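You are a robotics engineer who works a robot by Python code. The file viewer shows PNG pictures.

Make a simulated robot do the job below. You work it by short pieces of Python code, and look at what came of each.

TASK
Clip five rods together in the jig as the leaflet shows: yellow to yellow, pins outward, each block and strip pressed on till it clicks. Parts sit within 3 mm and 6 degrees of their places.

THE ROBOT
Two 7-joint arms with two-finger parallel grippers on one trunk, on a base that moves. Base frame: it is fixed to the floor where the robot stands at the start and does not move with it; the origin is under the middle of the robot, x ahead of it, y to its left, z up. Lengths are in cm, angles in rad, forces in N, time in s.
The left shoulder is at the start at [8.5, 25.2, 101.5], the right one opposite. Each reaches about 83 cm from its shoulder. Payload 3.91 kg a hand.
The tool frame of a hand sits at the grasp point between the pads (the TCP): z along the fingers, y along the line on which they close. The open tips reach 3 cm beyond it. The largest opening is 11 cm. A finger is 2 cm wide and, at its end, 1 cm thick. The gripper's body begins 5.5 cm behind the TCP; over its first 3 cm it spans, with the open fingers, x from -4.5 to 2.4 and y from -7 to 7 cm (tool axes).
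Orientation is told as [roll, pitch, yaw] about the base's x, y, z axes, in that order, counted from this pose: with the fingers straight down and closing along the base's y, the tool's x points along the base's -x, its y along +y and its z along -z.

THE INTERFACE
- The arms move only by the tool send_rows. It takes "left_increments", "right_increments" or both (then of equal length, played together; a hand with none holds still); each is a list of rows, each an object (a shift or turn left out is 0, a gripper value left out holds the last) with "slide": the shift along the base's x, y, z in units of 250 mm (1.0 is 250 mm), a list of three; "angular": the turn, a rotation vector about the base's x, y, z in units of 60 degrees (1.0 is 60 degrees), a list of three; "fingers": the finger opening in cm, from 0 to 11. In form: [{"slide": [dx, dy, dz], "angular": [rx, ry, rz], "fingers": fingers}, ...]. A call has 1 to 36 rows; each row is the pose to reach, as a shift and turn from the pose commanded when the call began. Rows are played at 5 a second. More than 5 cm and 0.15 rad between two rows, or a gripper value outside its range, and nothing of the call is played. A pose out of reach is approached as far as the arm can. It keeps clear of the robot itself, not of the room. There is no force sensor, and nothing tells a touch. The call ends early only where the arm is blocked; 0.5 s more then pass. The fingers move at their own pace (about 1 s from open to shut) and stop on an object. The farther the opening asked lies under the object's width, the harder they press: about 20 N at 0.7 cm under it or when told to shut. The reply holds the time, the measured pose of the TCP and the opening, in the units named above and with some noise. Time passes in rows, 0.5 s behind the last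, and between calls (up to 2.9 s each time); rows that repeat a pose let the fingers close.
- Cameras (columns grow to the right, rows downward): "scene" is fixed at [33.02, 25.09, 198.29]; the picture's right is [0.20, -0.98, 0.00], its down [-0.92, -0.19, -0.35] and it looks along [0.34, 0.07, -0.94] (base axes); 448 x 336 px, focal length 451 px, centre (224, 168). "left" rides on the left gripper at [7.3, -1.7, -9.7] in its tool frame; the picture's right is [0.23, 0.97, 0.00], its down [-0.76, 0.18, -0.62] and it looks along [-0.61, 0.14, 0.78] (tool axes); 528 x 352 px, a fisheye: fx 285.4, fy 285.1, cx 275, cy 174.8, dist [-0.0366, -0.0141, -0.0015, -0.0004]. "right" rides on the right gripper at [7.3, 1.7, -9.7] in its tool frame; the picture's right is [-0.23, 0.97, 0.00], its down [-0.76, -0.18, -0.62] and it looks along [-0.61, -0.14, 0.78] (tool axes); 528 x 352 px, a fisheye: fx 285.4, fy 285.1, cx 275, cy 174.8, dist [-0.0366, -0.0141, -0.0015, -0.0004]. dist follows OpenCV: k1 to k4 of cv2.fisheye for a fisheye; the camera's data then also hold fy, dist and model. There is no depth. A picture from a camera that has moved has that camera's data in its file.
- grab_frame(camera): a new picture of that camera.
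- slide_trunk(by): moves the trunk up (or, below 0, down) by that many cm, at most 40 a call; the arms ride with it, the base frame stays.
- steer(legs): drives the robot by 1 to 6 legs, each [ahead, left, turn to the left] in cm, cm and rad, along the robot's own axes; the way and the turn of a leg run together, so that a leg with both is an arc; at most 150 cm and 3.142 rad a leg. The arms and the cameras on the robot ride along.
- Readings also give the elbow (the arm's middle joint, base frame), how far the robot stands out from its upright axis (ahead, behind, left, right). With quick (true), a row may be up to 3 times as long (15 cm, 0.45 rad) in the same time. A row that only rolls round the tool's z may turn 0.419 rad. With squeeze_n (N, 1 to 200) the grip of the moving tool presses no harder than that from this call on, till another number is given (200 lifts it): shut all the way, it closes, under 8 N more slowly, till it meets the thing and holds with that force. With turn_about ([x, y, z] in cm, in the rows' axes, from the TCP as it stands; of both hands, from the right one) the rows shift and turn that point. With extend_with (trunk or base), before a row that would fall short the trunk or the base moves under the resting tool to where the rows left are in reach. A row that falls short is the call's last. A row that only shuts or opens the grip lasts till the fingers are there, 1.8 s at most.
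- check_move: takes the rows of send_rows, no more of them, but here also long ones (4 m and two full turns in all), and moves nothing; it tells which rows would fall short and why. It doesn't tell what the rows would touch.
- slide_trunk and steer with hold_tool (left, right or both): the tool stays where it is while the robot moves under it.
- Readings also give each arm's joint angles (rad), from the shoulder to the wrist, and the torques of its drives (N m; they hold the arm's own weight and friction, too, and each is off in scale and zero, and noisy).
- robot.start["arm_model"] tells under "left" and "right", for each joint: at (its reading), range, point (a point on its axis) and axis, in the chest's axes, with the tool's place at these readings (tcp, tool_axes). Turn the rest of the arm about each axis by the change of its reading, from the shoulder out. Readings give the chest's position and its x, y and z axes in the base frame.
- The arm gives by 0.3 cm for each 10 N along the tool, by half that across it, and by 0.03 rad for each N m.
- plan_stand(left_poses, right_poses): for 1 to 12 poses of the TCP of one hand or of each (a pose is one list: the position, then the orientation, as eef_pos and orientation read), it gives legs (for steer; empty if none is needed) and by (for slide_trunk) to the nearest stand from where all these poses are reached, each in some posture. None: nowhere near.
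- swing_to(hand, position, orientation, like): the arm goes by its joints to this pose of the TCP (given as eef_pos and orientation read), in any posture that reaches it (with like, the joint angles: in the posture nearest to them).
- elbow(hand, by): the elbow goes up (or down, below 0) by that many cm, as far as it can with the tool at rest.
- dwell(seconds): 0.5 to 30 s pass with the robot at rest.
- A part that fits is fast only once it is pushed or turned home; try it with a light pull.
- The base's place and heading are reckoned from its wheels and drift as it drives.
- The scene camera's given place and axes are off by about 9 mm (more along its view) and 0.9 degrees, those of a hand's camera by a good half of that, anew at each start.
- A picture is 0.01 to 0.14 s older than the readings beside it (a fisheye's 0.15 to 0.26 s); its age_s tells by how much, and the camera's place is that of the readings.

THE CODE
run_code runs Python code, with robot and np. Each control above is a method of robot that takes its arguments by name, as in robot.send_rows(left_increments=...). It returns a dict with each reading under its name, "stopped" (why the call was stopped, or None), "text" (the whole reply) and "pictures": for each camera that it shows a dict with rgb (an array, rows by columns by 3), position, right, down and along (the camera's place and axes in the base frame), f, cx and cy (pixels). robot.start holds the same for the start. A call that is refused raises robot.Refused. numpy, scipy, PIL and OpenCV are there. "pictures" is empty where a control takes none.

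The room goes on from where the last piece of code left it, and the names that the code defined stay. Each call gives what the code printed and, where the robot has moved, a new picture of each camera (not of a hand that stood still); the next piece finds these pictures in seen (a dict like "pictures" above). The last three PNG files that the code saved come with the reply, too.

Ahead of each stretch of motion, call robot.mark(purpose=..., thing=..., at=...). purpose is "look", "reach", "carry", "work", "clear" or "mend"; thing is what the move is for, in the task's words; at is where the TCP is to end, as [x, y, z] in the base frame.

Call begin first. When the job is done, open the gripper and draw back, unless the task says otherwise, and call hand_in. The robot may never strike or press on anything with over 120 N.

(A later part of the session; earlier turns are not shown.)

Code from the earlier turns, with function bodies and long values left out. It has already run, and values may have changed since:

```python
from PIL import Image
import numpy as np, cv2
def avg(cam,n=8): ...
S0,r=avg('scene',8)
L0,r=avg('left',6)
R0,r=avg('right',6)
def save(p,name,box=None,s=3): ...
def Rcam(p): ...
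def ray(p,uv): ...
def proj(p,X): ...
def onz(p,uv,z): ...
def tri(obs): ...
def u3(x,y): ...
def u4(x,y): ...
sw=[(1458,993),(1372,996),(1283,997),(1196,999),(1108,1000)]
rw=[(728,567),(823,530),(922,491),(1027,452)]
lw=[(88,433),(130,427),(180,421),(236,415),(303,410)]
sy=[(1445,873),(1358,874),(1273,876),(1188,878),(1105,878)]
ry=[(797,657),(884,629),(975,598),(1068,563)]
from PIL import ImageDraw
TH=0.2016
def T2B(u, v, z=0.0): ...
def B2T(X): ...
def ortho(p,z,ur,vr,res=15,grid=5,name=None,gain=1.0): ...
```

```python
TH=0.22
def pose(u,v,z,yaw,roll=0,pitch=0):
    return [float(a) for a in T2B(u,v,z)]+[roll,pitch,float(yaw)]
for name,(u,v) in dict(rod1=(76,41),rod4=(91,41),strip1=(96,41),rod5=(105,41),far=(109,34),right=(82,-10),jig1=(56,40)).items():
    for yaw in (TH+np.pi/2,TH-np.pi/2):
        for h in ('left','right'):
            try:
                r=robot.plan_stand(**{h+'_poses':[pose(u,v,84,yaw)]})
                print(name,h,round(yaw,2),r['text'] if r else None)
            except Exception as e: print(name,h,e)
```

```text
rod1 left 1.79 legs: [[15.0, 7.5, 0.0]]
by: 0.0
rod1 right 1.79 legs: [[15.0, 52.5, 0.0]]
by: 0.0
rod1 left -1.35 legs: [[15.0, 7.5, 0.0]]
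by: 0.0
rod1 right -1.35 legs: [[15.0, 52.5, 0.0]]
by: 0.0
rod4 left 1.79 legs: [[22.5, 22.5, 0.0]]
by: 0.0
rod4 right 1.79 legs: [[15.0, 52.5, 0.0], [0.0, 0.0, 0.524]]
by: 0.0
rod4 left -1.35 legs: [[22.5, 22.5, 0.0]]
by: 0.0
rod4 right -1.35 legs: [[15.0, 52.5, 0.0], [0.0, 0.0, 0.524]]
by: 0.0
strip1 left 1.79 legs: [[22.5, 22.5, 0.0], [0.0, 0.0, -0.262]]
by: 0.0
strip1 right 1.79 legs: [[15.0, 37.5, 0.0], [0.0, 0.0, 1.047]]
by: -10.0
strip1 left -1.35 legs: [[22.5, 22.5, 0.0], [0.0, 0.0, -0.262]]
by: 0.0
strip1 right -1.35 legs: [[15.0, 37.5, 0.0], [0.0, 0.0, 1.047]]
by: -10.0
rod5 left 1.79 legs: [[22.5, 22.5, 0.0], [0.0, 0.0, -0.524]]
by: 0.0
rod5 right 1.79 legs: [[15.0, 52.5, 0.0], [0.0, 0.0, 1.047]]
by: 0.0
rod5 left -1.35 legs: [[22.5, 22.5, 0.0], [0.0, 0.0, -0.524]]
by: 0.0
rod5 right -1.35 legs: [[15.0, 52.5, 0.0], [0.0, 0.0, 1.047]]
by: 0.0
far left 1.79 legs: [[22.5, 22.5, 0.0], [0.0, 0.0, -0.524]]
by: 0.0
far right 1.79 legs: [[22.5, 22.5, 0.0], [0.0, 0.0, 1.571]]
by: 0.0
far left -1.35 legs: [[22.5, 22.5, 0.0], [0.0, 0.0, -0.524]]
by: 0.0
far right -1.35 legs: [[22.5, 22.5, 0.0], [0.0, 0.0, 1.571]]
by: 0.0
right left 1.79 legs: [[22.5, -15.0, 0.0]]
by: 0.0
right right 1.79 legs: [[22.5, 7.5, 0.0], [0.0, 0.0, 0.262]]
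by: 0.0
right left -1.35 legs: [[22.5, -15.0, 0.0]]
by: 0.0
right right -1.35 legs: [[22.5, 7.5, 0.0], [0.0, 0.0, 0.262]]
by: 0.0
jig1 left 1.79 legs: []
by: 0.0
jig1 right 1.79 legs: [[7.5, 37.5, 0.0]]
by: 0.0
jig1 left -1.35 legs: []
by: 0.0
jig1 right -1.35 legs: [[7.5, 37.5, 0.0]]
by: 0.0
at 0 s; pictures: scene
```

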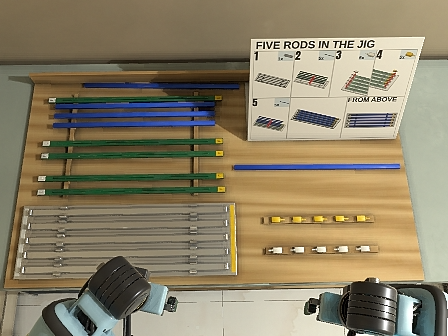

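```python
import time,os
print(os.cpu_count())
from scipy.spatial.transform import Rotation as Rot
from scipy.optimize import least_squares
AM=robot.start['arm_model']
R_DOWN=np.diag([-1.,1.,-1.])
def rpy2R(o): return Rot.from_euler('xyz',o).as_matrix()@R_DOWN
def R2rpy(R): return Rot.from_matrix(R@R_DOWN.T).as_euler('xyz')
def fk_chest(h,q,allpts=False):
    m=AM[h]; R=np.eye(3); t=np.zeros(3); pts=[];axs=[]
    for i in range(7):
        p=np.array(m['point'][i]); a=np.array(m['axis'][i]); a=a/np.linalg.norm(a)
        pts.append(R@p+t); axs.append(R@a)
        Ri=Rot.from_rotvec(a*(q[i]-m['at'][i])).as_matrix()
        t=t+R@(p-Ri@p); R=R@Ri
    X=R@np.array(m['tcp'])+t; A=R@np.array(m['tool_axes']).T
    return (X,A,np.array(pts),np.array(axs)) if allpts else (X,A)
st=robot.start
C=np.array(st['chest axes']).T; c0=np.array(st['chest position'])
for h in('left','right'):
    X,A=fk_chest(h,st[h+'_joint angles']); print(C@X+c0, st[h+'_eef_pos'], R2rpy(C@A))
print(robot.check_move(left_increments=[dict(slide=[1.2,0.6,-0.9],angular=[0,0,1.7])])['text'])
print(robot.check_move(left_increments=[dict(slide=[1.2,0.6,-0.9],angular=[0,0,-1.3])])['text'])
print(robot.check_move(left_increments=[dict(slide=[1.6,0.0,-0.9],angular=[0,0,-1.3])])['text'])
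print(robot.check_move(left_increments=[dict(slide=[1.9,0.0,-0.9],angular=[0,0,-1.3])])['text'])
print(robot.check_move(left_increments=[dict(slide=[2.2,0.0,-0.9],angular=[0,0,-1.3])])['text'])
```

```text
2
[ 38.13  40.99 108.82] [38.04, 40.9, 108.78] [0. 0. 0.]
[ 43.12   3.14 106.98] [43.09, 3.15, 106.88] [-0.  0. -0.]
left hand would fall short: row 1 (row 1: joint 2 at its end (1 is at the shoulder); short by 3.8 cm and 0.157 rad; no clear posture reaches the last pose from here; it does with the base 10.0 cm ahead and 0.0 to the left; it does with the tool turned by [0.105, -0.506, 0.0] rad about the base axes; with extend_with the robot looks for a place from which the rows are in reach)
left hand would fall short: row 1 (row 1: joint 2 at its end (1 is at the shoulder); short by 3.6 cm and 0.122 rad; no clear posture reaches the last pose from here; it does with the base 10.0 cm ahead and 0.0 to the left; it does with the tool turned by [0.436, -0.279, 0.0] rad about the base axes; with extend_with the robot looks for a place from which the rows are in reach)
left hand would fall short: row 1 (row 1: joint 2 at its end (1 is at the shoulder); short by 11.4 cm and 0.349 rad; no clear posture reaches the last pose from here; it does with the base 20.0 cm ahead and 0.0 to the left; with extend_with the robot looks for a place from which the rows are in reach)
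left hand would fall short: row 1 (row 1: joint 2 at its end (1 is at the shoulder); short by 20.0 cm and 0.506 rad; no clear posture reaches the last pose from here; it does with the base 20.0 cm ahead and 0.0 to the left; with extend_with the robot looks for a place from which the rows are in reach)
left hand would fall short: row 1 (row 1: joint 2 at its end (1 is at the shoulder); short by 28.2 cm and 0.628 rad; no clear posture reaches the last pose from here; it does with the base 30.0 cm ahead and 0.0 to the left; with extend_with the robot looks for a place from which the rows are in reach)
at 0 s; pictures: scene
```

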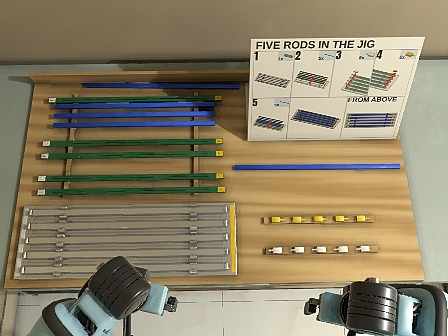

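```python
def ps(**k):
    r=robot.plan_stand(**k)
    if r is None or r.get('legs') is None: return None
    L=r['legs']; x=y=th=0
    for l in L: x+=l[0];y+=l[1];th+=l[2]
    return (x,y,round(th,2),r['by'],'uv',B2T([x,y,0])[:2].round(1))
t0=time.time()
for yaw in (TH+np.pi/2,TH-np.pi/2):
    A=[pose(u,41,84,yaw) for u in (56,63,71,76,91,105)]
    print('rods L',ps(left_poses=A), 'R',ps(right_poses=A))
    A+= [pose(109,34,82,yaw)]
    print('rods+far L',ps(left_poses=A), 'R',ps(right_poses=A))
    W=[pose(61,3,83,yaw),pose(61,-20,83,yaw),pose(56,66,84,yaw),pose(71,66,84,yaw)]
    Y=[pose(69,3,83,yaw),pose(69,-20,83,yaw),pose(56,17,84,yaw),pose(71,17,84,yaw)]
    print('white L',ps(left_poses=W),'white L yellow R',ps(left_poses=W,right_poses=Y),'both L',ps(left_poses=W+Y))
    print('all L',ps(left_poses=W+[A[0],A[-2],A[-1]]+Y[:4]))
print(time.time()-t0)
for u in (100,104,108,112,116,120,124):
    print(u,[ps(left_poses=[pose(u,v,84,TH+np.pi/2)]) for v in (30,40)])
```

```text
rods L (22.5, 22.5, -1.05, -10.0, 'uv', array([26.9, 17. ])) R (22.5, 15.0, 1.57, 0.0, 'uv', array([25.2,  9.7]))
rods+far L (22.5, 22.5, -1.05, -10.0, 'uv', array([26.9, 17. ])) R (22.5, 15.0, 1.57, -10.0, 'uv', array([25.2,  9.7]))
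white L (15.0, 15.0, -0.52, 0.0, 'uv', array([17.9, 11.4])) white L yellow R None both L (22.5, 7.5, -0.26, 20.0, 'uv', array([23.6,  2.4]))
all L None
rods L (22.5, 22.5, -1.05, -10.0, 'uv', array([26.9, 17. ])) R (22.5, 15.0, 1.57, 0.0, 'uv', array([25.2,  9.7]))
rods+far L (22.5, 22.5, -1.05, -10.0, 'uv', array([26.9, 17. ])) R (22.5, 15.0, 1.57, -10.0, 'uv', array([25.2,  9.7]))
white L (22.5, 15.0, -0.26, 0.0, 'uv', array([25.2,  9.7])) white L yellow R None both L (22.5, 7.5, -0.26, 20.0, 'uv', array([23.6,  2.4]))
all L None
6.804187536239624
100 [(22.5, 22.5, -0.52, 0.0, 'uv', array([26.9, 17. ])), (22.5, 22.5, -0.52, 0.0, 'uv', array([26.9, 17. ]))]
104 [(22.5, 22.5, -0.52, 0.0, 'uv', array([26.9, 17. ])), (22.5, 22.5, -0.52, 0.0, 'uv', array([26.9, 17. ]))]
108 [(22.5, 22.5, -0.52, 0.0, 'uv', array([26.9, 17. ])), (22.5, 22.5, -0.52, 0.0, 'uv', array([26.9, 17. ]))]
112 [(22.5, 22.5, -1.05, 0.0, 'uv', array([26.9, 17. ])), (15.0, 52.5, -1.05, 0.0, 'uv', array([26.1, 48. ]))]
116 [None, None]
120 [None, None]
124 [None, None]
at 0 s; pictures: scene
```

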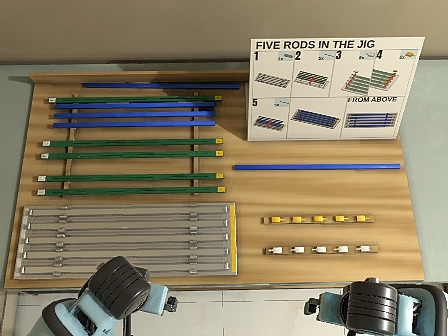

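```python
save(L0,'l.png',(0,0,264,130),6)
save(R0,'r.png',(100,0,380,190),5)
for a,b in [((240,178),(553,292)),((349,152),(683,229)),((217,233),(628,333)),((510,200),(1003,191)),((475,204),(968,205)),((838,181),(1298,93)),((1119,116),(1390,0)),((1196,203),(1522,42))]:
    X,e=tri([(L0,u3(*a)),(R0,u3(*b))]); print(B2T(X),e)
```

```text
[ 57.59 -53.71  14.68] [array([-0. ,  0.5]), array([-0.2, -0.5])]
[ 58.62 -34.61  11.88] [array([-0.1,  1.6]), array([-0.6, -1.7])]
[ 58.14 -34.73  44.38] [array([-0.1,  1.5]), array([-0.6, -1.7])]
[60.29  2.12 43.82] [array([-0.3,  2.5]), array([-0.8, -2.6])]
[60.12 -1.3  44.47] [array([-0.3,  2.5]), array([-0.8, -2.6])]
[59.76 32.73 44.76] [array([-0.5,  3.3]), array([-0.8, -3.1])]
[57.88 66.93 17.06] [array([-2. ,  6.1]), array([-0.9, -5.8])]
[59.16 66.23 45.39] [array([-0.8,  3.4]), array([-0.7, -3. ])]
at 0 s; pictures: l.png, r.png
```

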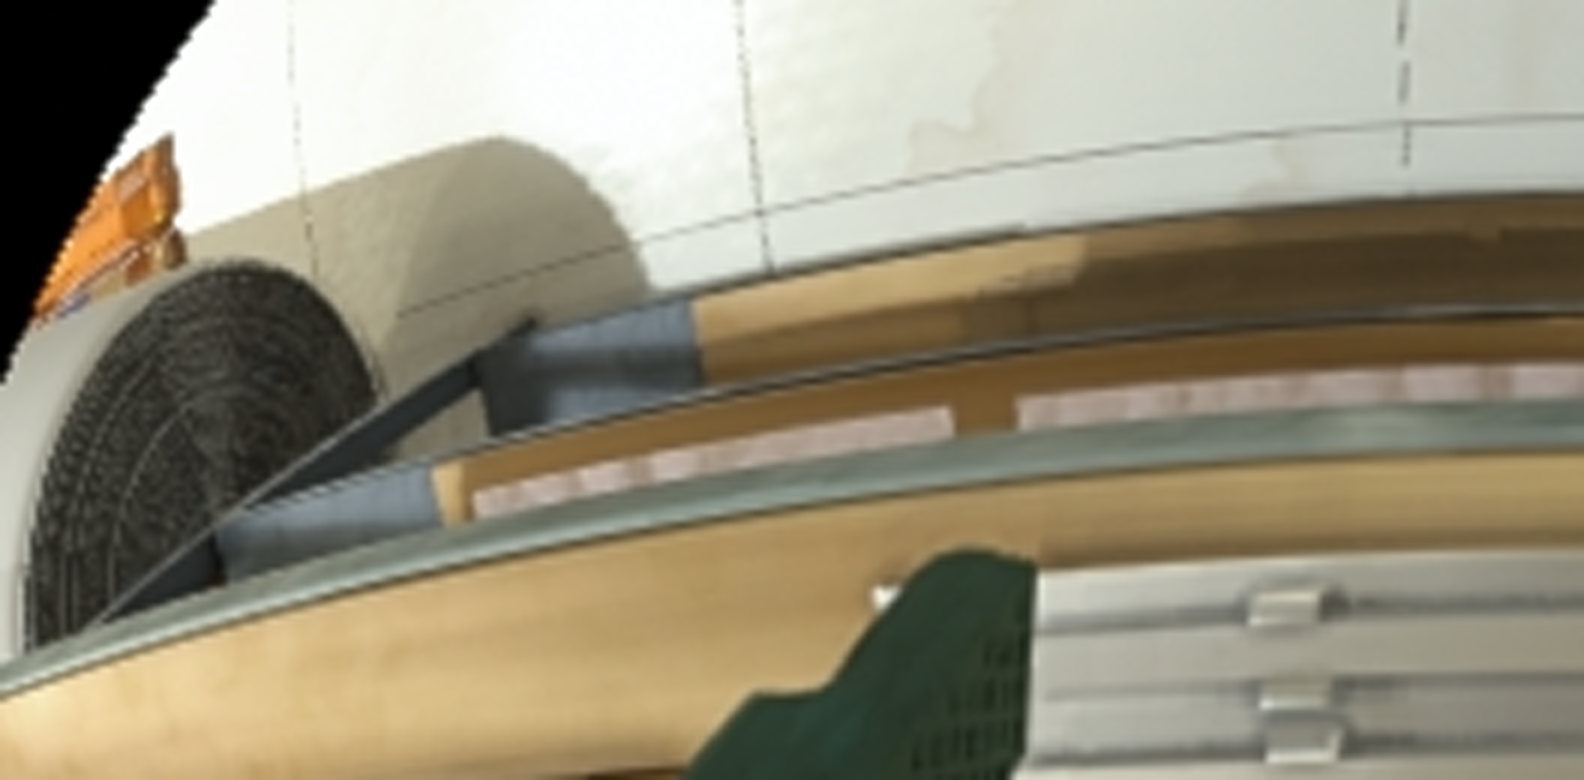

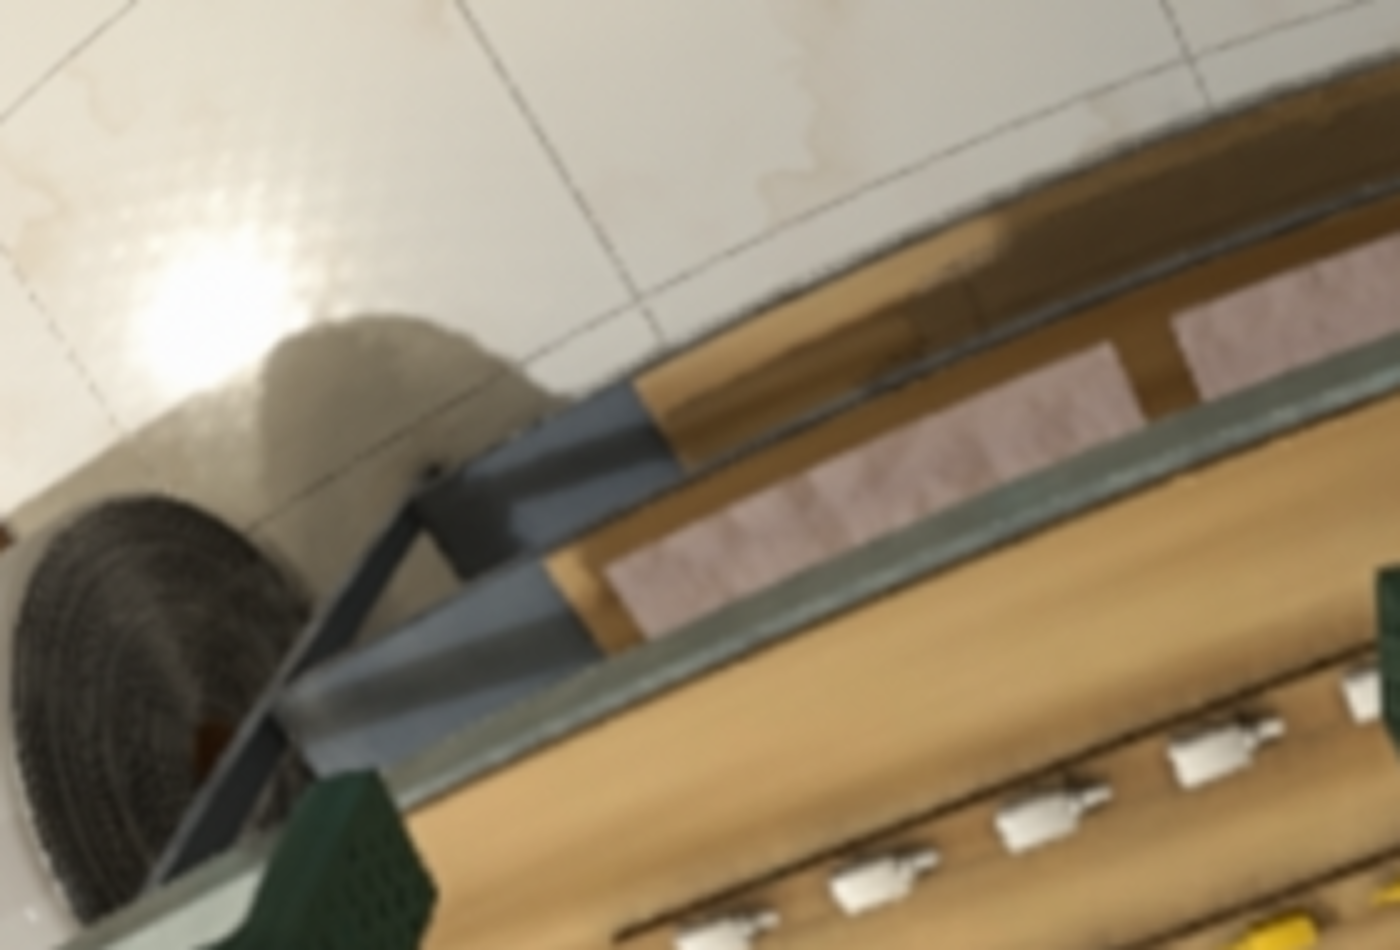

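```python
def Rz(a): return Rot.from_euler('z',a).as_matrix()
def chest_for(stand,dz=0):
    # stand: (u,v,rel heading)
    b=T2B(stand[0],stand[1],0.); h=stand[2]+TH
    return Rz(h)@C, b+Rz(h)@(c0+np.array([0,0,dz]))
def jac(h,q):
    X,A,pts,axs=fk_chest(h,q,True)
    J=np.zeros((6,7))
    for i in range(7):
        J[:3,i]=np.cross(axs[i],X-pts[i]); J[3:,i]=axs[i]*20
    return X,A,J,pts
def ik(h,Cc,cc,X,R,q0,iters=60,center=0.0):
    Xc=Cc.T@(X-cc); Rc=Cc.T@R; q=np.array(q0,float); rg=np.array(AM[h]['range'])
    mid=rg.mean(1); half=(rg[:,1]-rg[:,0])/2
    for it in range(iters):
        x,A,J,pts=jac(h,q)
        e=np.r_[Xc-x,20*Rot.from_matrix(Rc@A.T).as_rotvec()]
        Jp=J.T@np.linalg.inv(J@J.T+0.3*np.eye(6))
        dq=Jp@e
        if center and it<iters-8:
            g=-((q-mid)/half)**7*center
            dq+=(np.eye(7)-np.linalg.pinv(J)@J)@g
        n=np.abs(dq).max()
        if n>0.25: dq*=0.25/n
        q=np.clip(q+dq,rg[:,0],rg[:,1])
        if not center and np.abs(e).max()<0.01: break
    x,A,J,pts=jac(h,q)
    e=np.r_[Xc-x,20*Rot.from_matrix(Rc@A.T).as_rotvec()]
    marg=np.minimum(q-rg[:,0],rg[:,1]-q)
    return q,np.abs(e).max(),marg,B2T(Cc@pts[3]+cc)
YAW=TH+np.pi/2
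Rg=rpy2R([0,0,YAW])
q=np.array(st['left_joint angles'])
s0=(0,0,-TH)
Cc,cc=chest_for(s0)
X0=np.array(st['left_eef_pos']); X1=T2B(64,38,100.)
for t in np.linspace(0,1,8):
    q,e,m,el=ik('left',Cc,cc,X0+(X1-X0)*t,rpy2R([0,0,YAW*t]),q,20,0.2); print(q,round(e,2),el)
sA=(25,8,-1.0)
for t in np.linspace(0,1,8):
    Cc,cc=chest_for(np.array(s0)+(np.array(sA)-s0)*t)
    q,e,m,el=ik('left',Cc,cc,X1,Rg,q,20,0.2); print(q,round(e,2),el)
print()
for tgt in [(76,41,84),(66,41,90),(56,41,84),(70,41,90),(80,41,84),(91,41,84),(104,41,84),(109,34,83),(90,30,90),(80,10,90),(82,-10,83)]:
    q,e,m,el=ik('left',Cc,cc,T2B(*map(float,tgt)),Rg,q,40,0.2); print(tgt,q,round(e,2),el)
```

```text
[ 0.65  2.13  0.41  1.89  2.25 -1.76  0.49] 0.0 [ 21.91  49.31 120.2 ]
[ 0.6   2.18  0.33  1.83  2.24 -1.68  0.66] 0.0 [ 22.58  48.28 121.3 ]
[ 0.52  2.19  0.33  1.76  2.22 -1.64  0.86] 0.0 [ 24.1   47.72 121.29]
[ 0.43  2.19  0.36  1.68  2.19 -1.62  1.06] 0.0 [ 25.88  47.26 120.86]
[ 0.32  2.19  0.4   1.59  2.16 -1.6   1.27] 0.0 [ 27.76  46.75 120.22]
[ 0.21  2.19  0.45  1.5   2.14 -1.59  1.47] 0.0 [ 29.72  46.13 119.43]
[ 0.1   2.2   0.51  1.39  2.12 -1.58  1.67] 0.0 [ 31.74  45.36 118.49]
[-0.03  2.22  0.57  1.26  2.11 -1.57  1.86] 0.0 [ 33.83  44.38 117.38]
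[-0.05  2.21  0.62  1.26  2.08 -1.59  1.87] 0.0 [ 33.93  44.66 116.88]
[ 0.38  1.98  0.35  1.55  1.97 -1.67  2.02] 0.0 [ 35.36  48.73 114.78]
[ 0.6   1.51  0.62  1.76  1.64 -2.01  2.21] 3.54 [ 42.15  50.49 101.38]
[-0.25  1.34  1.63  1.93  1.71 -2.01  2.3 ] 6.42 [45.43 50.5  98.57]
[-1.06  0.94  2.2   2.08  1.91 -2.01  2.21] 0.04 [ 40.38  52.16 105.05]
[-1.09  0.62  2.2   2.19  2.   -1.95  2.13] 0.0 [ 38.69  50.62 106.61]
[-1.11  0.31  2.18  2.25  2.05 -1.9   2.  ] 0.0 [ 36.89  47.57 107.76]
[-1.1   0.01  2.15  2.29  2.08 -1.89  1.86] 0.0 [ 35.72  43.55 107.93]

(76, 41, 84) [-0.86  0.34  1.65  2.12  1.54 -1.71  1.88] 0.0 [46.11 47.39 98.68]
(66, 41, 90) [-0.95  0.03  1.85  2.31  1.75 -1.78  1.78] 0.0 [ 36.1   44.42 102.11]
(56, 41, 84) [-0.82 -0.36  1.74  2.46  1.58 -1.75  1.52] 0.0 [25.95 36.37 97.62]
(70, 41, 90) [-0.95  0.16  1.83  2.23  1.73 -1.78  1.84] 0.0 [ 40.35  46.16 102.11]
(80, 41, 84) [-0.85  0.46  1.64  2.01  1.53 -1.72  1.89] 0.0 [50.2  47.72 98.56]
(91, 41, 84) [-0.8   0.78  1.62  1.64  1.46 -1.74  1.84] 0.0 [60.93 46.13 98.23]
(104, 41, 84) [-0.63  1.21  1.54  0.97  1.31 -1.74  1.59] 0.0 [73.51 38.82 98.63]
(109, 34, 83) [-0.44  1.42  1.25  0.79  1.38 -1.66  1.65] 0.0 [78.21 33.54 99.77]
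(90, 30, 90) [-0.87  0.9   1.77  1.88  1.6  -1.85  2.2 ] 0.0 [ 64.38  44.98 100.5 ]
(80, 10, 90) [-0.76  1.23  1.7   2.35  1.75 -1.84  3.  ] 0.35 [ 73.57  38.91 100.3 ]
(82, -10, 83) [-0.35  1.93  0.86  2.    1.7  -1.36  3.  ] 4.52 [ 83.13  20.27 107.96]
at 0 s; pictures: none, as the robot has not moved
```

```python
# fast analytic-ish sampler: numeric IK w/ vectorised FK
def rotm(a,th):
    K=np.array([[0,-a[2],a[1]],[a[2],0,-a[0]],[-a[1],a[0],0]])
    return np.eye(3)+np.sin(th)[:,None,None]*K+(1-np.cos(th))[:,None,None]*(K@K)
def fkv(h,Q):
    m=AM[h]; n=len(Q); R=np.tile(np.eye(3),(n,1,1)); t=np.zeros((n,3)); pts=[];axs=[]
    for i in range(7):
        p=np.array(m['point'][i]); a=np.array(m['axis'][i]); a=a/np.linalg.norm(a)
        pts.append(R@p+t); axs.append(R@a)
        Ri=rotm(a,Q[:,i]-m['at'][i])
        t=t+np.einsum('nij,nj->ni',R,p-Ri@p); R=R@Ri
    return R@np.array(m['tcp'])+t, R@np.array(m['tool_axes']).T, np.stack(pts,1), np.stack(axs,1)
def iks(h,stand,tgt,R,n=150,dz=0,seed=0):
    Cc,cc=chest_for(stand,dz); X=T2B(*map(float,tgt))
    Xc=Cc.T@(X-cc); Rc=Cc.T@R; rg=np.array(AM[h]['range'])
    Q=np.random.RandomState(seed).uniform(rg[:,0],rg[:,1],(n,7))
    for it in range(45):
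        x,A,pts,axs=fkv(h,Q)
        e=np.c_[Xc-x,20*Rot.from_matrix(Rc@A.transpose(0,2,1)).as_rotvec()]
        J=np.concatenate([np.cross(axs,x[:,None]-pts),axs*20],2).transpose(0,2,1)
        dq=np.einsum('nji,nj->ni',J,np.linalg.solve(J@J.transpose(0,2,1)+0.5*np.eye(6),e[...,None])[...,0])
        dq*=np.minimum(1,0.5/np.maximum(np.abs(dq).max(1,keepdims=True),1e-9))
        Q=np.clip(Q+dq,rg[:,0],rg[:,1])
    ok=np.abs(e).max(1)<0.05
    Q=Q[ok]; el=B2T(pts[ok,3]@Cc.T+cc); mg=np.minimum(Q-rg[:,0],rg[:,1]-Q)
    return Q,el,mg
def report(h,stand,tgts,yaw,dz=0,zmin=98):
    print('==',h,stand,round(yaw,2),dz)
    for tg in tgts:
        Q,el,mg=iks(h,stand,tg,rpy2R([0,0,yaw]),dz=dz)
        s=f'{tg}'
        for br,sel in (('N',Q[:,1]<1.57),('F',Q[:,1]>=1.57)):
            sel=sel&(el[:,2]>zmin)
            if sel.any():
                i=np.argmax(np.where(sel,mg[:,[0,1,2,4,5,6]].min(1),-1)); s+=f' | {br} m={mg[i,[0,1,2,4,5,6]].min():.2f} {Q[i]} el{el[i].round(0)}'
        print(s)
TG=[(56,41,84),(71,41,84),(80,41,90),(91,41,84),(104,41,84),(109,34,83),(82,-10,83)]
report('left',(25,8,-1.0),TG,YAW)
report('left',(25,3,-0.8),TG,YAW)
report('right',(25,21,1.0),TG,YAW)
report('right',(25,21,1.0),TG,YAW-np.pi)
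```

```text
== left (25, 8, -1.0) 1.79 0
(56, 41, 84) | N m=0.49 [ 2.42  1.23  1.32  2.46 -1.64 -1.52 -1.13] el[ 82.  25. 104.] | F m=0.49 [-0.66  1.92 -1.87  2.46 -1.64 -1.5  -1.12] el[ 82.  25. 105.]
(71, 41, 84) | N m=0.45 [ 2.51  0.85  1.39  2.24 -1.7  -1.38 -0.52] el[ 84.  13. 109.] | F m=0.28 [-0.76  2.28 -1.7   2.24 -1.66 -1.47 -0.53] el[ 84.  13. 106.]
(80, 41, 90) | N m=0.27 [ 2.25  0.8   1.33  1.98 -1.69 -1.73 -0.23] el[ 84.  11. 104.] | F m=0.21 [-0.79  2.36 -1.83  1.98 -1.74 -1.65 -0.22] el[ 84.  11. 106.]
(91, 41, 84) | N m=0.45 [ 2.52  0.79  1.53  1.64 -1.8  -1.36  0.16] el[ 83.  12. 109.] | F m=0.22 [-0.81  2.34 -1.61  1.64 -1.67 -1.5   0.13] el[ 84.  11. 105.]
(104, 41, 84) | N m=0.51 [ 2.45  1.    1.58  0.97 -1.83 -1.45  0.62] el[ 84.  18. 106.] | F m=0.61 [ 1.54  1.96 -1.38  0.97  2.   -1.37  1.56] el[ 74.  38. 108.]
(109, 34, 83) | N m=0.56 [ 2.4   0.95  1.69  0.79  1.27  1.45 -2.29] el[ 84.  16. 105.] | F m=0.72 [ 0.7   1.85 -0.86  0.79 -0.82  1.29 -1.6 ] el[ 79.  31. 109.]
(82, -10, 83) | N m=0.48 [ 2.36  1.28 -1.76  2.   -1.53  1.53  0.15] el[ 84.  21. 103.] | F m=0.59 [-0.25  1.97  0.72  2.   -1.4   1.31  0.13] el[ 83.  20. 110.]
== left (25, 3, -0.8) 1.79 0
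(56, 41, 84) | N m=0.51 [2.36 0.97 1.41 2.45 1.5  1.5  2.09] el[ 81.  23. 105.] | F m=0.38 [-0.77  2.17 -1.73  2.45 -1.64 -1.49 -1.05] el[ 81.  23. 105.]
(71, 41, 84) | N m=0.43 [ 2.54  0.63  1.48  2.2  -1.74 -1.3  -0.45] el[ 81.  13. 111.] | F m=0.07 [-0.98  2.49 -1.62  2.2  -1.59 -1.62 -0.48] el[ 82.  12. 101.]
(80, 41, 90) | N m=0.39 [ 2.36  0.57  1.36  1.93 -1.75 -1.62 -0.15] el[ 82.  10. 107.] | F m=0.16 [ 2.25  2.4  -1.35  1.93 -1.53  1.84 -1.24] el[ 51.  48. 101.]
(91, 41, 84) | N m=0.47 [ 2.49  0.62  1.62  1.56 -1.83 -1.34  0.22] el[ 81.  12. 109.] | F m=0.45 [ 2.03  2.11 -1.48  1.56 -1.5   1.53 -1.32] el[ 61.  46. 104.]
(104, 41, 84) | N m=0.54 [ 2.4   0.86  1.69  0.83 -1.87 -1.46  0.71] el[ 82.  20. 105.] | F m=0.68 [ 0.58  1.84 -0.62  0.83 -0.92  1.32 -1.68] el[ 74.  35. 109.]
(109, 34, 83) | N m=0.55 [ 2.42  0.86  1.94  0.58  1.02  1.42 -2.14] el[ 82.  20. 105.] | F m=0.65 [-0.28  1.91  0.09  0.58 -0.75  1.35 -1.68] el[ 79.  29. 106.]
(82, -10, 83) | N m=0.53 [ 2.44  1.06 -1.88  1.95 -1.48  1.45  0.09] el[ 82.  21. 105.] | F m=0.37 [-0.78  2.07  1.36  1.95 -1.51  1.49  0.09] el[ 82.  21. 104.]
== right (25, 21, 1.0) 1.79 0
(56, 41, 84) | N m=0.55 [ 2.37  0.76 -1.71  2.47  1.65 -1.46  1.12] el[ 82.  25. 106.] | F m=0.19 [-0.84  2.37  1.51  2.47 -1.5   1.52 -2.02] el[ 82.  25. 104.]
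(71, 41, 84) | N m=0.50 [ 2.4   1.13 -1.78  2.24  1.64 -1.51  0.53] el[ 84.  13. 105.] | F m=0.53 [-0.57  2.04  1.17  2.24  1.68 -1.43  0.53] el[ 84.  13. 107.]
(80, 41, 90) | N m=0.32 [ 2.65  1.18 -1.9   1.98  1.77 -1.6   0.21] el[ 83.  10. 108.] | F m=0.53 [-0.18  2.04  0.84  1.98  1.87 -1.44  0.17] el[ 82.  10. 112.]
(91, 41, 84) | N m=0.45 [ 2.31  1.2  -1.7   1.64  1.62 -1.56 -0.13] el[ 84.  11. 103.] | F m=0.53 [-0.36  2.04  0.8   1.64  1.82 -1.34 -0.17] el[ 83.  12. 109.]
(104, 41, 84) | N m=0.52 [ 2.45  0.97 -2.04  0.97  1.84 -1.45 -0.62] el[ 84.  18. 106.] | F m=0.36 [-0.79  2.15  1.3   0.97  1.72 -1.52 -0.61] el[ 84.  18. 104.]
(109, 34, 83) | N m=0.49 [ 2.31  1.05 -1.83  0.79  1.72 -1.51 -0.84] el[ 84.  16. 103.] | F m=0.40 [-0.6   2.16  0.77  0.79  2.07 -1.37 -0.89] el[ 84.  17. 107.]
(82, -10, 83) | N m=0.50 [ 2.27  0.72  1.55  2.    1.52  1.51 -0.15] el[ 84.  21. 104.] | F m=0.13 [-0.45  2.44 -1.64  2.    1.32  1.17 -0.1 ] el[ 82.  19. 113.]
== right (25, 21, 1.0) -1.35 0
(56, 41, 84) | N m=0.39 [ 2.16  0.77 -1.49  2.47  1.61 -1.62 -2.01] el[ 82.  25. 101.] | F m=0.19 [-0.9   2.37  1.57  2.47 -1.51  1.56  1.13] el[ 82.  25. 103.]
(71, 41, 84) | N m=0.40 [ 2.19  1.13 -1.53  2.24  1.6  -1.61 -2.6 ] el[ 84.  13. 102.] | F m=0.53 [-0.6   2.03  1.2   2.24 -1.47  1.44  0.53] el[ 84.  13. 107.]
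(80, 41, 90) | N m=0.28 [ 2.69  1.18 -1.95  1.98 -1.36  1.58  0.2 ] el[ 83.  10. 108.] | F m=0.53 [-0.18  2.04  0.84  1.98 -1.27  1.44  0.17] el[ 82.  10. 112.]
(91, 41, 84) | N m=0.46 [ 2.34  1.2  -1.73  1.64 -1.51  1.55 -0.13] el[ 84.  11. 103.] | F m=0.38 [-0.16  2.18  0.45  1.64 -1.13  1.16 -0.23] el[ 82.  14. 114.]
(104, 41, 84) | N m=0.49 [ 2.32  0.09  1.79  0.97  1.32  1.46 -1.6 ] el[ 73.  39. 106.] | F m=0.38 [-0.64  2.19  0.98  0.97  1.91 -1.41  2.51] el[ 84.  18. 107.]
(109, 34, 83) | N m=0.56 [ 2.39  0.34  2.    0.79 -2.07 -1.37  1.53] el[ 79.  33. 107.] | F m=0.43 [-0.65  2.14  0.9   0.79 -1.17  1.41 -0.87] el[ 84.  16. 106.]
(82, -10, 83) | N m=0.48 [ 2.49  0.72  1.52  2.   -1.72 -1.34 -0.13] el[ 83.  20. 109.] | F m=0.15 [-1.    2.42 -1.58  2.   -1.56 -1.62 -0.15] el[ 84.  21. 101.]
at 0 s; pictures: none, as the robot has not moved
```

```python
r=robot.grab_frame(camera='right'); print(r.keys())
ps_=[robot.grab_frame(camera='right')['pictures']['right'] for i in range(6)]
print(np.array([p['position'] for p in ps_])); np.set_printoptions(precision=4); print(np.array([p['along'] for p in ps_])); np.set_printoptions(precision=2)
print([np.round(p['rgb'].mean(),1) for p in ps_], np.std([p['rgb'][60:100,300:340].astype(float)/p['rgb'].mean()*100 for p in ps_],0).mean())
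print('wall foot',B2T(onz(L0,[u3(1285,100),u3(1295,5)],0.)))
print('roll',B2T(onz(R0,[u3(400,300),u3(20,600)],0.)))
report('right',(25.5,12.5,1.15),TG,YAW)
```

```text
dict_keys(['stopped', 'text', 'taken', 'pictures'])
[[ 35.81   4.8  116.62]
 [ 35.81   4.8  116.62]
 [ 35.81   4.8  116.62]
 [ 35.81   4.8  116.62]
 [ 35.81   4.8  116.62]
 [ 35.81   4.8  116.62]]
[[ 0.6064 -0.1414 -0.7824]
 [ 0.6064 -0.1414 -0.7824]
 [ 0.6064 -0.1414 -0.7824]
 [ 0.6064 -0.1414 -0.7824]
 [ 0.6064 -0.1414 -0.7824]
 [ 0.6064 -0.1414 -0.7824]]
[np.float64(102.9), np.float64(106.2), np.float64(97.5), np.float64(100.1), np.float64(107.7), np.float64(105.0)] 0.65840177876756
wall foot [[ 50.71 100.6    0.  ]
 [ 34.66 100.39  -0.  ]]
roll [[  48.38  -84.88   -0.  ]
 [  34.75 -290.64    0.  ]]
== right (25.5, 12.5, 1.15) 1.79 0
(56, 41, 84) | N m=0.52 [ 2.45  0.77 -1.81  2.32  1.68 -1.41  1.09] el[ 82.  24. 108.] | F m=0.22 [-0.88  2.35  1.54  2.31 -1.52  1.55 -2.04] el[ 82.  24. 103.]
(71, 41, 84) | N m=0.49 [ 2.37  1.13 -1.75  2.13  1.64 -1.52  0.57] el[ 85.  14. 104.] | F m=0.53 [-0.6   2.04  1.19  2.13  1.68 -1.44  0.56] el[ 85.  14. 107.]
(80, 41, 90) | N m=0.32 [ 2.65  1.19 -1.92  1.89  1.76 -1.6   0.25] el[ 85.  11. 107.] | F m=0.54 [-0.2   2.03  0.84  1.89  1.86 -1.46  0.22] el[ 84.  10. 112.]
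(91, 41, 84) | N m=0.44 [ 2.52  1.2  -1.99  1.55  1.7  -1.48 -0.09] el[ 85.  11. 105.] | F m=0.55 [-0.35  2.02  0.77  1.55  1.83 -1.34 -0.12] el[ 84.  11. 109.]
(104, 41, 84) | N m=0.51 [ 2.44  1.   -2.06  0.87  1.85 -1.46 -0.6 ] el[ 84.  17. 105.] | F m=0.37 [-0.58  2.19  0.79  0.87  2.05 -1.38 -0.63] el[ 84.  18. 108.]
(109, 34, 83) | N m=0.48 [ 2.3   1.1  -1.81  0.74  1.71 -1.52 -0.79] el[ 85.  15. 103.] | F m=0.46 [-0.6   2.11  0.76  0.74  2.07 -1.39 -0.84] el[ 85.  16. 106.]
(82, -10, 83) | N m=0.47 [ 2.5   0.72  1.5   2.14  1.44  1.33 -0.13] el[ 83.  20. 109.] | F m=0.13 [-0.44  2.44 -1.68  2.14  1.35  1.16 -0.1 ] el[ 82.  19. 114.]
at 0 s; pictures: none, as the robot has not moved
```

```python
LOG=[]; SEG=0; LAST=dict(robot.start)
def avg(cam,n=4):
    fr=[]
    for i in range(n):
        p=robot.grab_frame(camera=cam)['pictures'][cam]
        fr.append(p['rgb'].astype(np.float32))
    p=dict(p); p['rgb']=np.mean(fr,0)
    return p
def snap(cam,tag='',n=4):
    p=avg(cam,n); p['cam']=cam; p['seg']=SEG; p['tag']=tag; p['id']=len(LOG)
    p['read']={k:v for k,v in LAST.items() if k not in('pictures','text','arm_model')}
    LOG.append(p); return p
for p,c in((S0,'scene'),(L0,'left'),(R0,'right')):
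    p.pop('all',None); p.update(cam=c,seg=0,tag='start',id=len(LOG),read={k:v for k,v in LAST.items() if k not in('pictures','text','arm_model')}); LOG.append(p)
def arc_leg(xy,th):
    x,y,h=LAST['robot x, y, heading']; d=Rz(-h)[:2,:2]@(np.array(xy[:2])-[x,y]); a=th-h
    if abs(a)<1e-4: return [float(d[0]),float(d[1]),0.]
    V=np.array([[np.sin(a),-(1-np.cos(a))],[1-np.cos(a),np.sin(a)]])/a
    l=np.linalg.solve(V,d); return [float(l[0]),float(l[1]),float(a)]
leg=arc_leg(T2B(25.,12.5),1.15+TH); print(leg)
robot.mark(purpose='reach',thing='first rod',at=[float(a) for a in T2B(40.,53.,107.)])
LAST=robot.steer(legs=[leg]); SEG=1
print(LAST['text'])
S1=snap('scene','standA'); R1=snap('right','standA'); L1=snap('left','standA')
save(R1,'r.png'); save(S1,'s.png')
```

```text
[30.265325824629087, 0.060583395108612166, 1.3679999999999999]
time_s: 4.0
left_eef_pos: [-10.71, 63.23, 108.75]
left_orientation: [-0.001, 0.0, 1.359]
left_finger_gap: 10.98
left_joint angles: [0.543, 2.037, 0.576, 1.883, 2.19, -1.847, 0.557]
left_joint torques: [5.66, 13.6, 7.75, -4.02, 0.07, 0.06, -0.01]
left_elbow: [-29.05, 40.7, 117.68]
right_eef_pos: [27.33, 59.91, 106.77]
right_orientation: [-0.002, -0.001, 1.359]
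right_finger_gap: 11.02
right_joint angles: [2.466, 0.056, -1.15, 1.501, 1.854, -2.011, 1.571]
right_joint torques: [17.75, 1.7, 6.66, -1.81, -0.05, 0.05, -0.01]
right_elbow: [53.39, 51.33, 112.02]
trunk travel left (down, up): [-27.5, 23.9]
robot x, y, heading: [21.21, 17.51, 1.356]
stands out: [49.0, 31.9, 62.1, 32.0]
chest position: [22.67, 23.94, 102.66]
chest axes: [[0.1731, 0.8014, -0.5725], [-0.9775, 0.2111, 0.0], [0.1208, 0.5596, 0.8199]]
cut short: leg 1
at 4 s; pictures: scene, right, left, r.png, s.png
```

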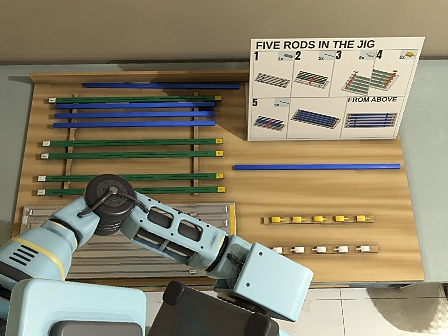

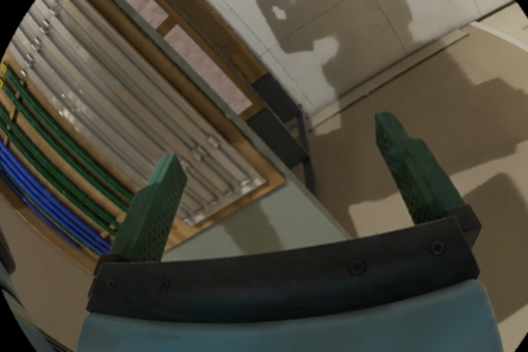

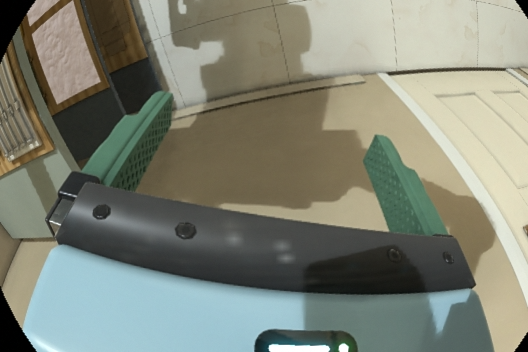

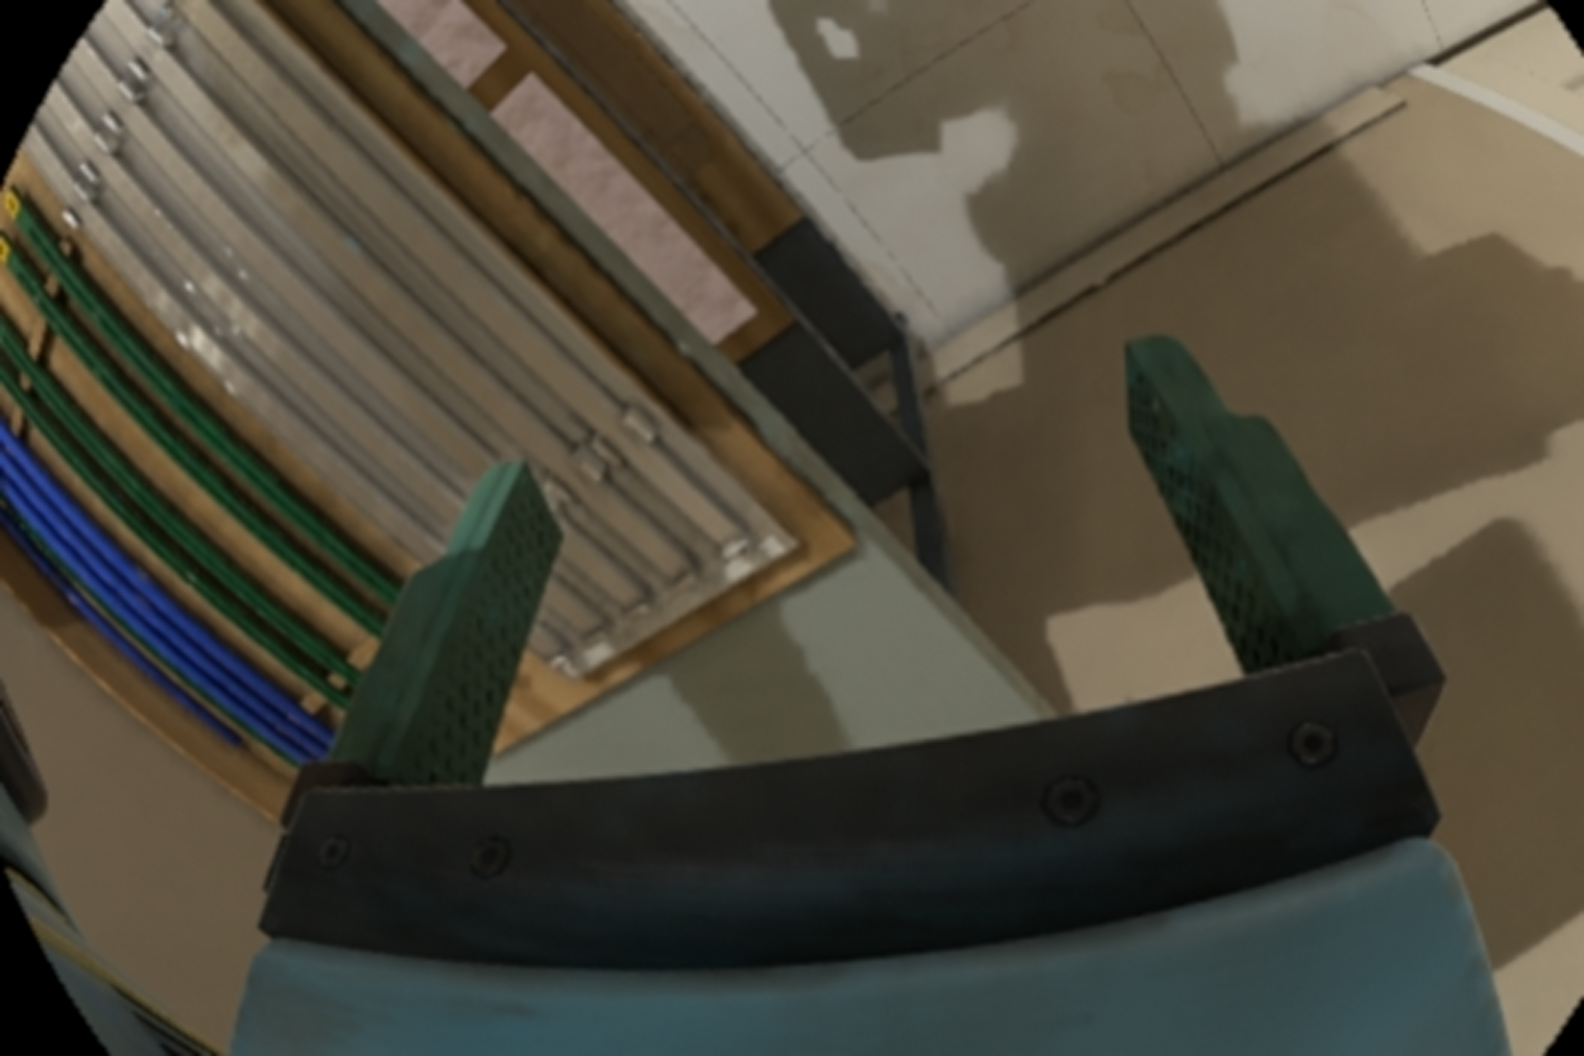

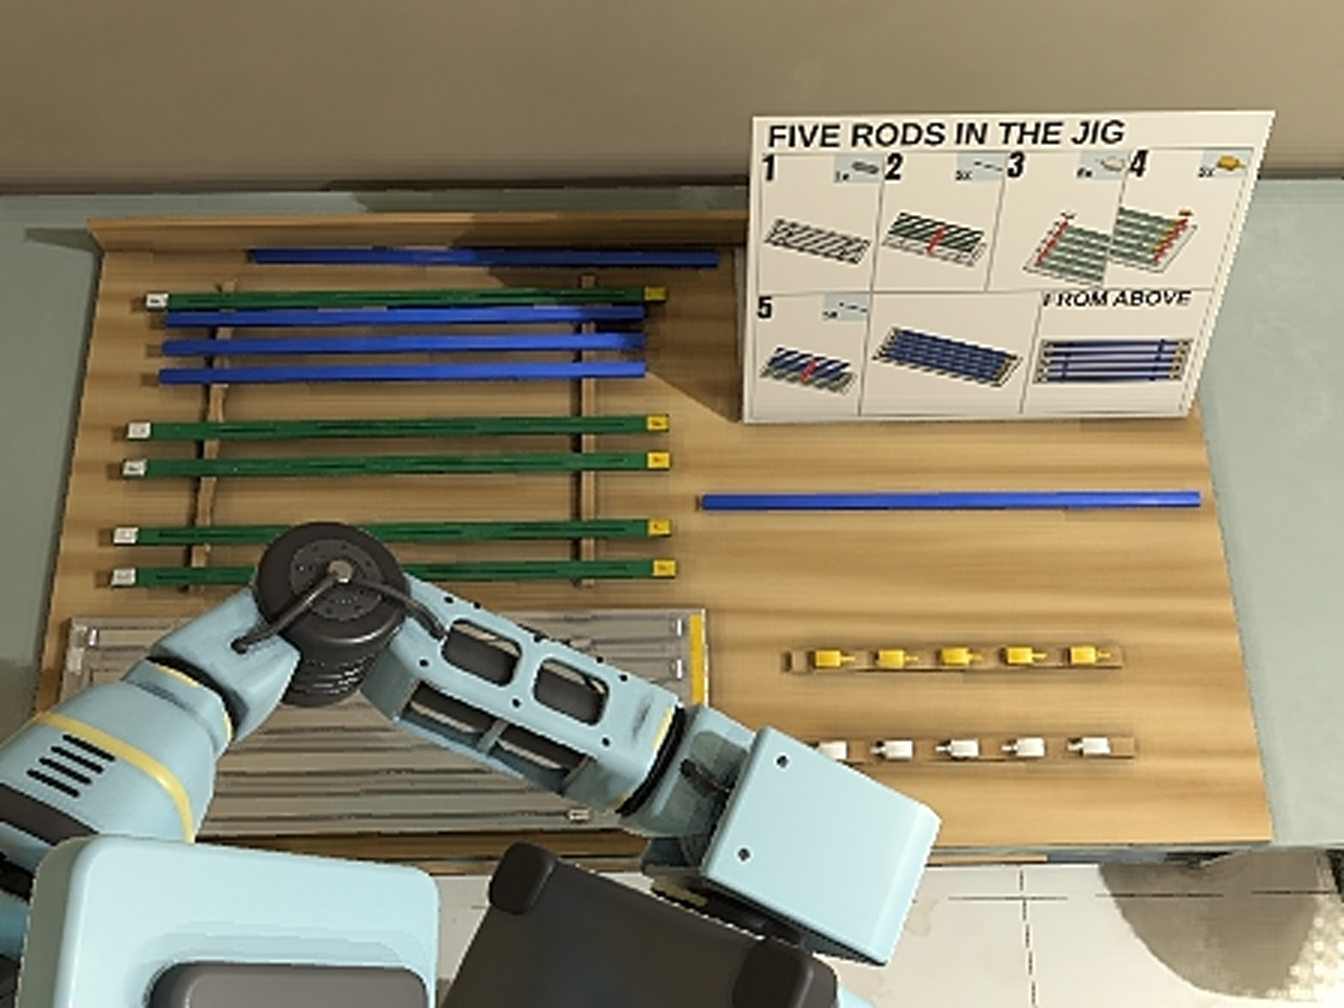

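```python
print({k:v for k,v in LAST.items() if k not in('pictures','text')})
a=S0['rgb'];b=S1['rgb']
for box in [(30,85,230,170),(260,210,390,230),(250,40,410,140)]:
    A=cv2.cvtColor(a[box[1]:box[3],box[0]:box[2]],cv2.COLOR_RGB2GRAY);B=cv2.cvtColor(b[box[1]:box[3],box[0]:box[2]],cv2.COLOR_RGB2GRAY)
    print(cv2.phaseCorrelate(A,B))
ortho(R1,82,(45,115),(5,85),15,name='r.png')
```

```text
{'stopped': None, 'time_s': 4.0, 'left_eef_pos': [-10.71, 63.23, 108.75], 'left_orientation': [-0.001, 0.0, 1.359], 'left_finger_gap': 10.98, 'left_joint angles': [0.543, 2.037, 0.576, 1.883, 2.19, -1.847, 0.557], 'left_joint torques': [5.66, 13.6, 7.75, -4.02, 0.07, 0.06, -0.01], 'left_elbow': [-29.05, 40.7, 117.68], 'right_eef_pos': [27.33, 59.91, 106.77], 'right_orientation': [-0.002, -0.001, 1.359], 'right_finger_gap': 11.02, 'right_joint angles': [2.466, 0.056, -1.15, 1.501, 1.854, -2.011, 1.571], 'right_joint torques': [17.75, 1.7, 6.66, -1.81, -0.05, 0.05, -0.01], 'right_elbow': [53.39, 51.33, 112.02], 'trunk travel left (down, up)': [-27.5, 23.9], 'robot x, y, heading': [21.21, 17.51, 1.356], 'stands out': [49.0, 31.9, 62.1, 32.0], 'chest position': [22.67, 23.94, 102.66], 'chest axes': [[0.1731, 0.8014, -0.5725], [-0.9775, 0.2111, 0.0], [0.1208, 0.5596, 0.8199]], 'cut short': 'leg 1'}
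((-0.00794322960821603, 0.00983658504974727), 1.0003313375578986)
((0.5010240361080207, 0.016085512571292426), 0.9920746718512641)
((0.0003803056590356846, 0.0014744260486097005), 0.9975408649742603)
at 4 s; pictures: r.png
```

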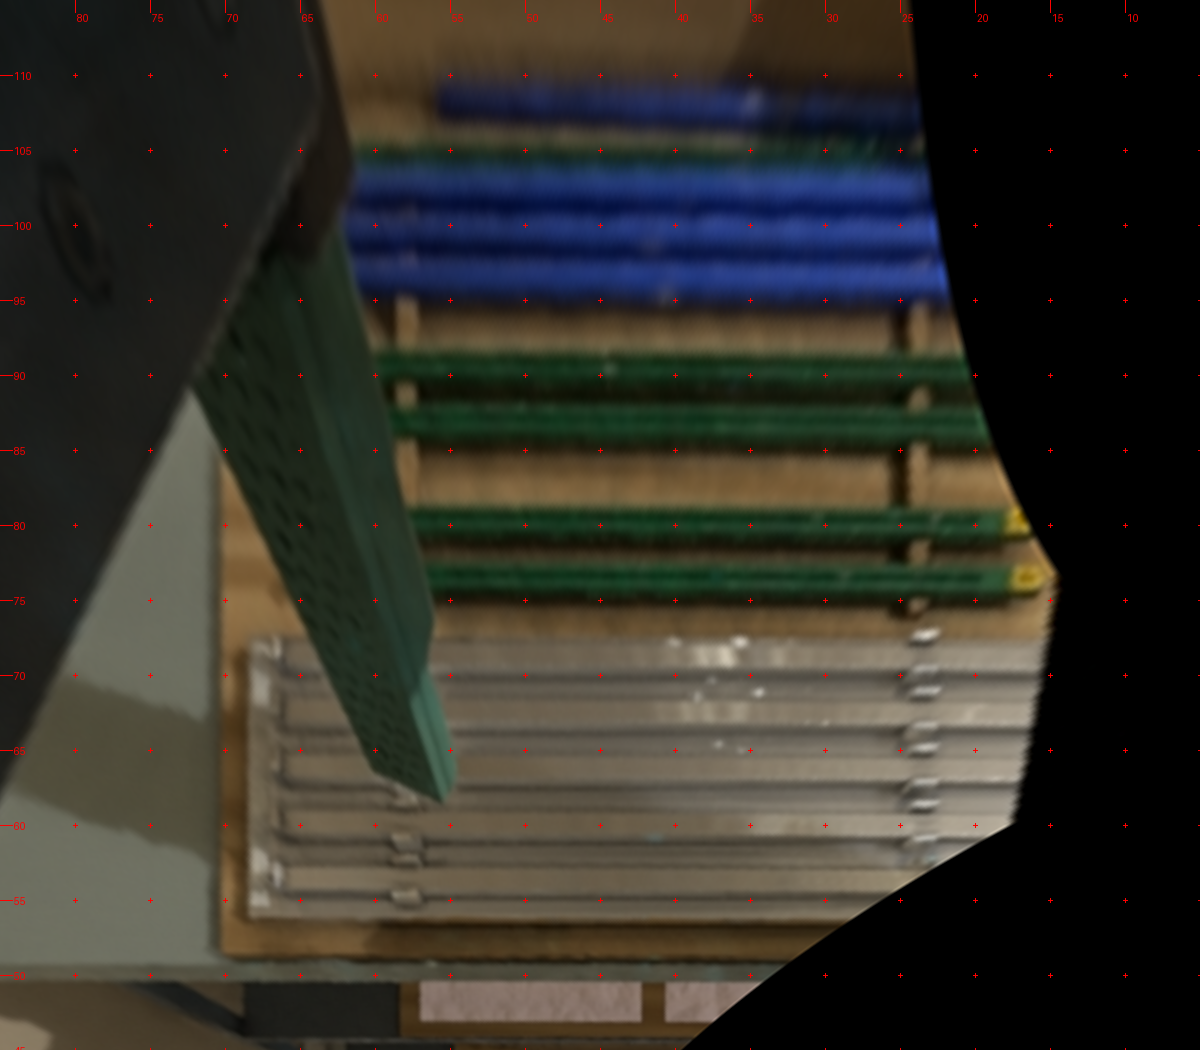

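```python
from scipy.spatial.transform import Slerp
CMD={}
def meas(h): return np.array(LAST[h+'_eef_pos'],float), rpy2R(LAST[h+'_orientation'])
def sync(h): CMD[h]=meas(h)
sync('left');sync('right')
def path_rows(h,wps,speed=4.0,rspeed=0.13,blend=2.5,fingers=None,f_from=0.,f_to=1.,ease=True,nmin=1,hold=0):
    """wps: list of (X,R) absolute in base frame; rounded corners, eased ends"""
    X0,R0=CMD[h]; Xs=[X0]+[np.array(w[0],float) for w in wps]; Rs=[R0]+[w[1] for w in wps]
    seg=[max(np.linalg.norm(Xs[i+1]-Xs[i]),Rot.from_matrix(Rs[i+1]@Rs[i].T).magnitude()*speed/rspeed,1e-6) for i in range(len(wps))]
    s=np.r_[0,np.cumsum(seg)]; L=s[-1]; Xs=np.array(Xs); sl=Slerp(s,Rot.from_matrix(Rs))
    def lin(t): return np.array([np.interp(t,s,Xs[:,k]) for k in range(3)])
    def at(t):
        for i in range(1,len(s)-1):
            b=min(blend,seg[i-1]/2,seg[i]/2)
            if abs(t-s[i])<b:
                a=(t-s[i]+b)/(2*b); return (1-a)**2*lin(s[i]-b)+2*a*(1-a)*Xs[i]+a*a*lin(s[i]+b)
        return lin(t)
    n=max(nmin,int(np.ceil(L/speed)))
    if ease and n>=2:
        n+=2; w=np.ones(n); w[0]=0.45; w[-1]=0.25; w[-2]=0.65
        if n>4: w[1]=0.85
    else: w=np.ones(n)
    ts=np.minimum(np.cumsum(w)/w.sum()*L,L); rows=[]
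    g0=LAST[h+'_finger_gap']
    for i,t in enumerate(ts):
        row=dict(slide=[float(a) for a in (at(t)-X0)/25],angular=[float(a) for a in (sl(t)*Rot.from_matrix(R0).inv()).as_rotvec()/(np.pi/3)])
        if fingers is not None and t/L>=f_from-1e-9: row['fingers']=float(fingers)
        rows.append(row)
    rows+= [dict(rows[-1]) for i in range(hold)]
    return rows,(Xs[-1],Rs[-1])
def show(h):
    X,R=meas(h); Xc,Rc=CMD[h]
    print(f"t={LAST['time_s']} {h} T={B2T(X)} err={B2T(X-Xc)} rerr(mrad)={B2T(Rot.from_matrix(R@Rc.T).as_rotvec())*1000} gap={LAST[h+'_finger_gap']} q={LAST[h+'_joint angles']} el={B2T(LAST[h+'_elbow']).round(0)} tq={LAST[h+'_joint torques']}")
def send(h,rows,end,check=True,**kw):
    global LAST
    if check:
        c=robot.check_move(**{h+'_increments':rows})['text']
        if 'short' in c and 'would fall short' in c:
            print('CHECK:',c); raise RuntimeError('would fall short')
    old=LAST
    LAST=robot.send_rows(**{h+'_increments':rows},**kw); CMD[h]=end
    extra={k:v for k,v in LAST.items() if k not in robot.start and k!='pictures'}
    if LAST['stopped'] or extra: print('STOP',LAST['stopped'],extra)
    show(h); return LAST
def go(h,wps,sq=None,check=True,**k):
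    rows,end=path_rows(h,wps,**k)
    return send(h,rows,end,check,**({'squeeze_n':sq} if sq else {}))
def P(u,v,z,yaw=None,R=None):
    return (T2B(float(u),float(v),float(z)), R if R is not None else rpy2R([0,0,YAW if yaw is None else yaw]))
def mark(purpose,thing,w): robot.mark(purpose=purpose,thing=thing,at=[round(float(a),1) for a in w[0]])
for wp in ([P(58,47,98)],[P(58,47,98),P(76,41,90),P(76,41,83)],[P(58,47,98),P(104.5,41,90),P(104.5,41,83)],[P(58,47,98),P(56,41,83)],[P(58,47,98),P(108,33,90),P(108.3,33,82)]):
    rows,end=path_rows('right',wp); print(len(rows),robot.check_move(right_increments=rows)['text'])
```

```text
8 every row is in reach
15 every row is in reach
21 every row is in reach
12 every row is in reach
23 every row is in reach
at 4 s; pictures: scene
```

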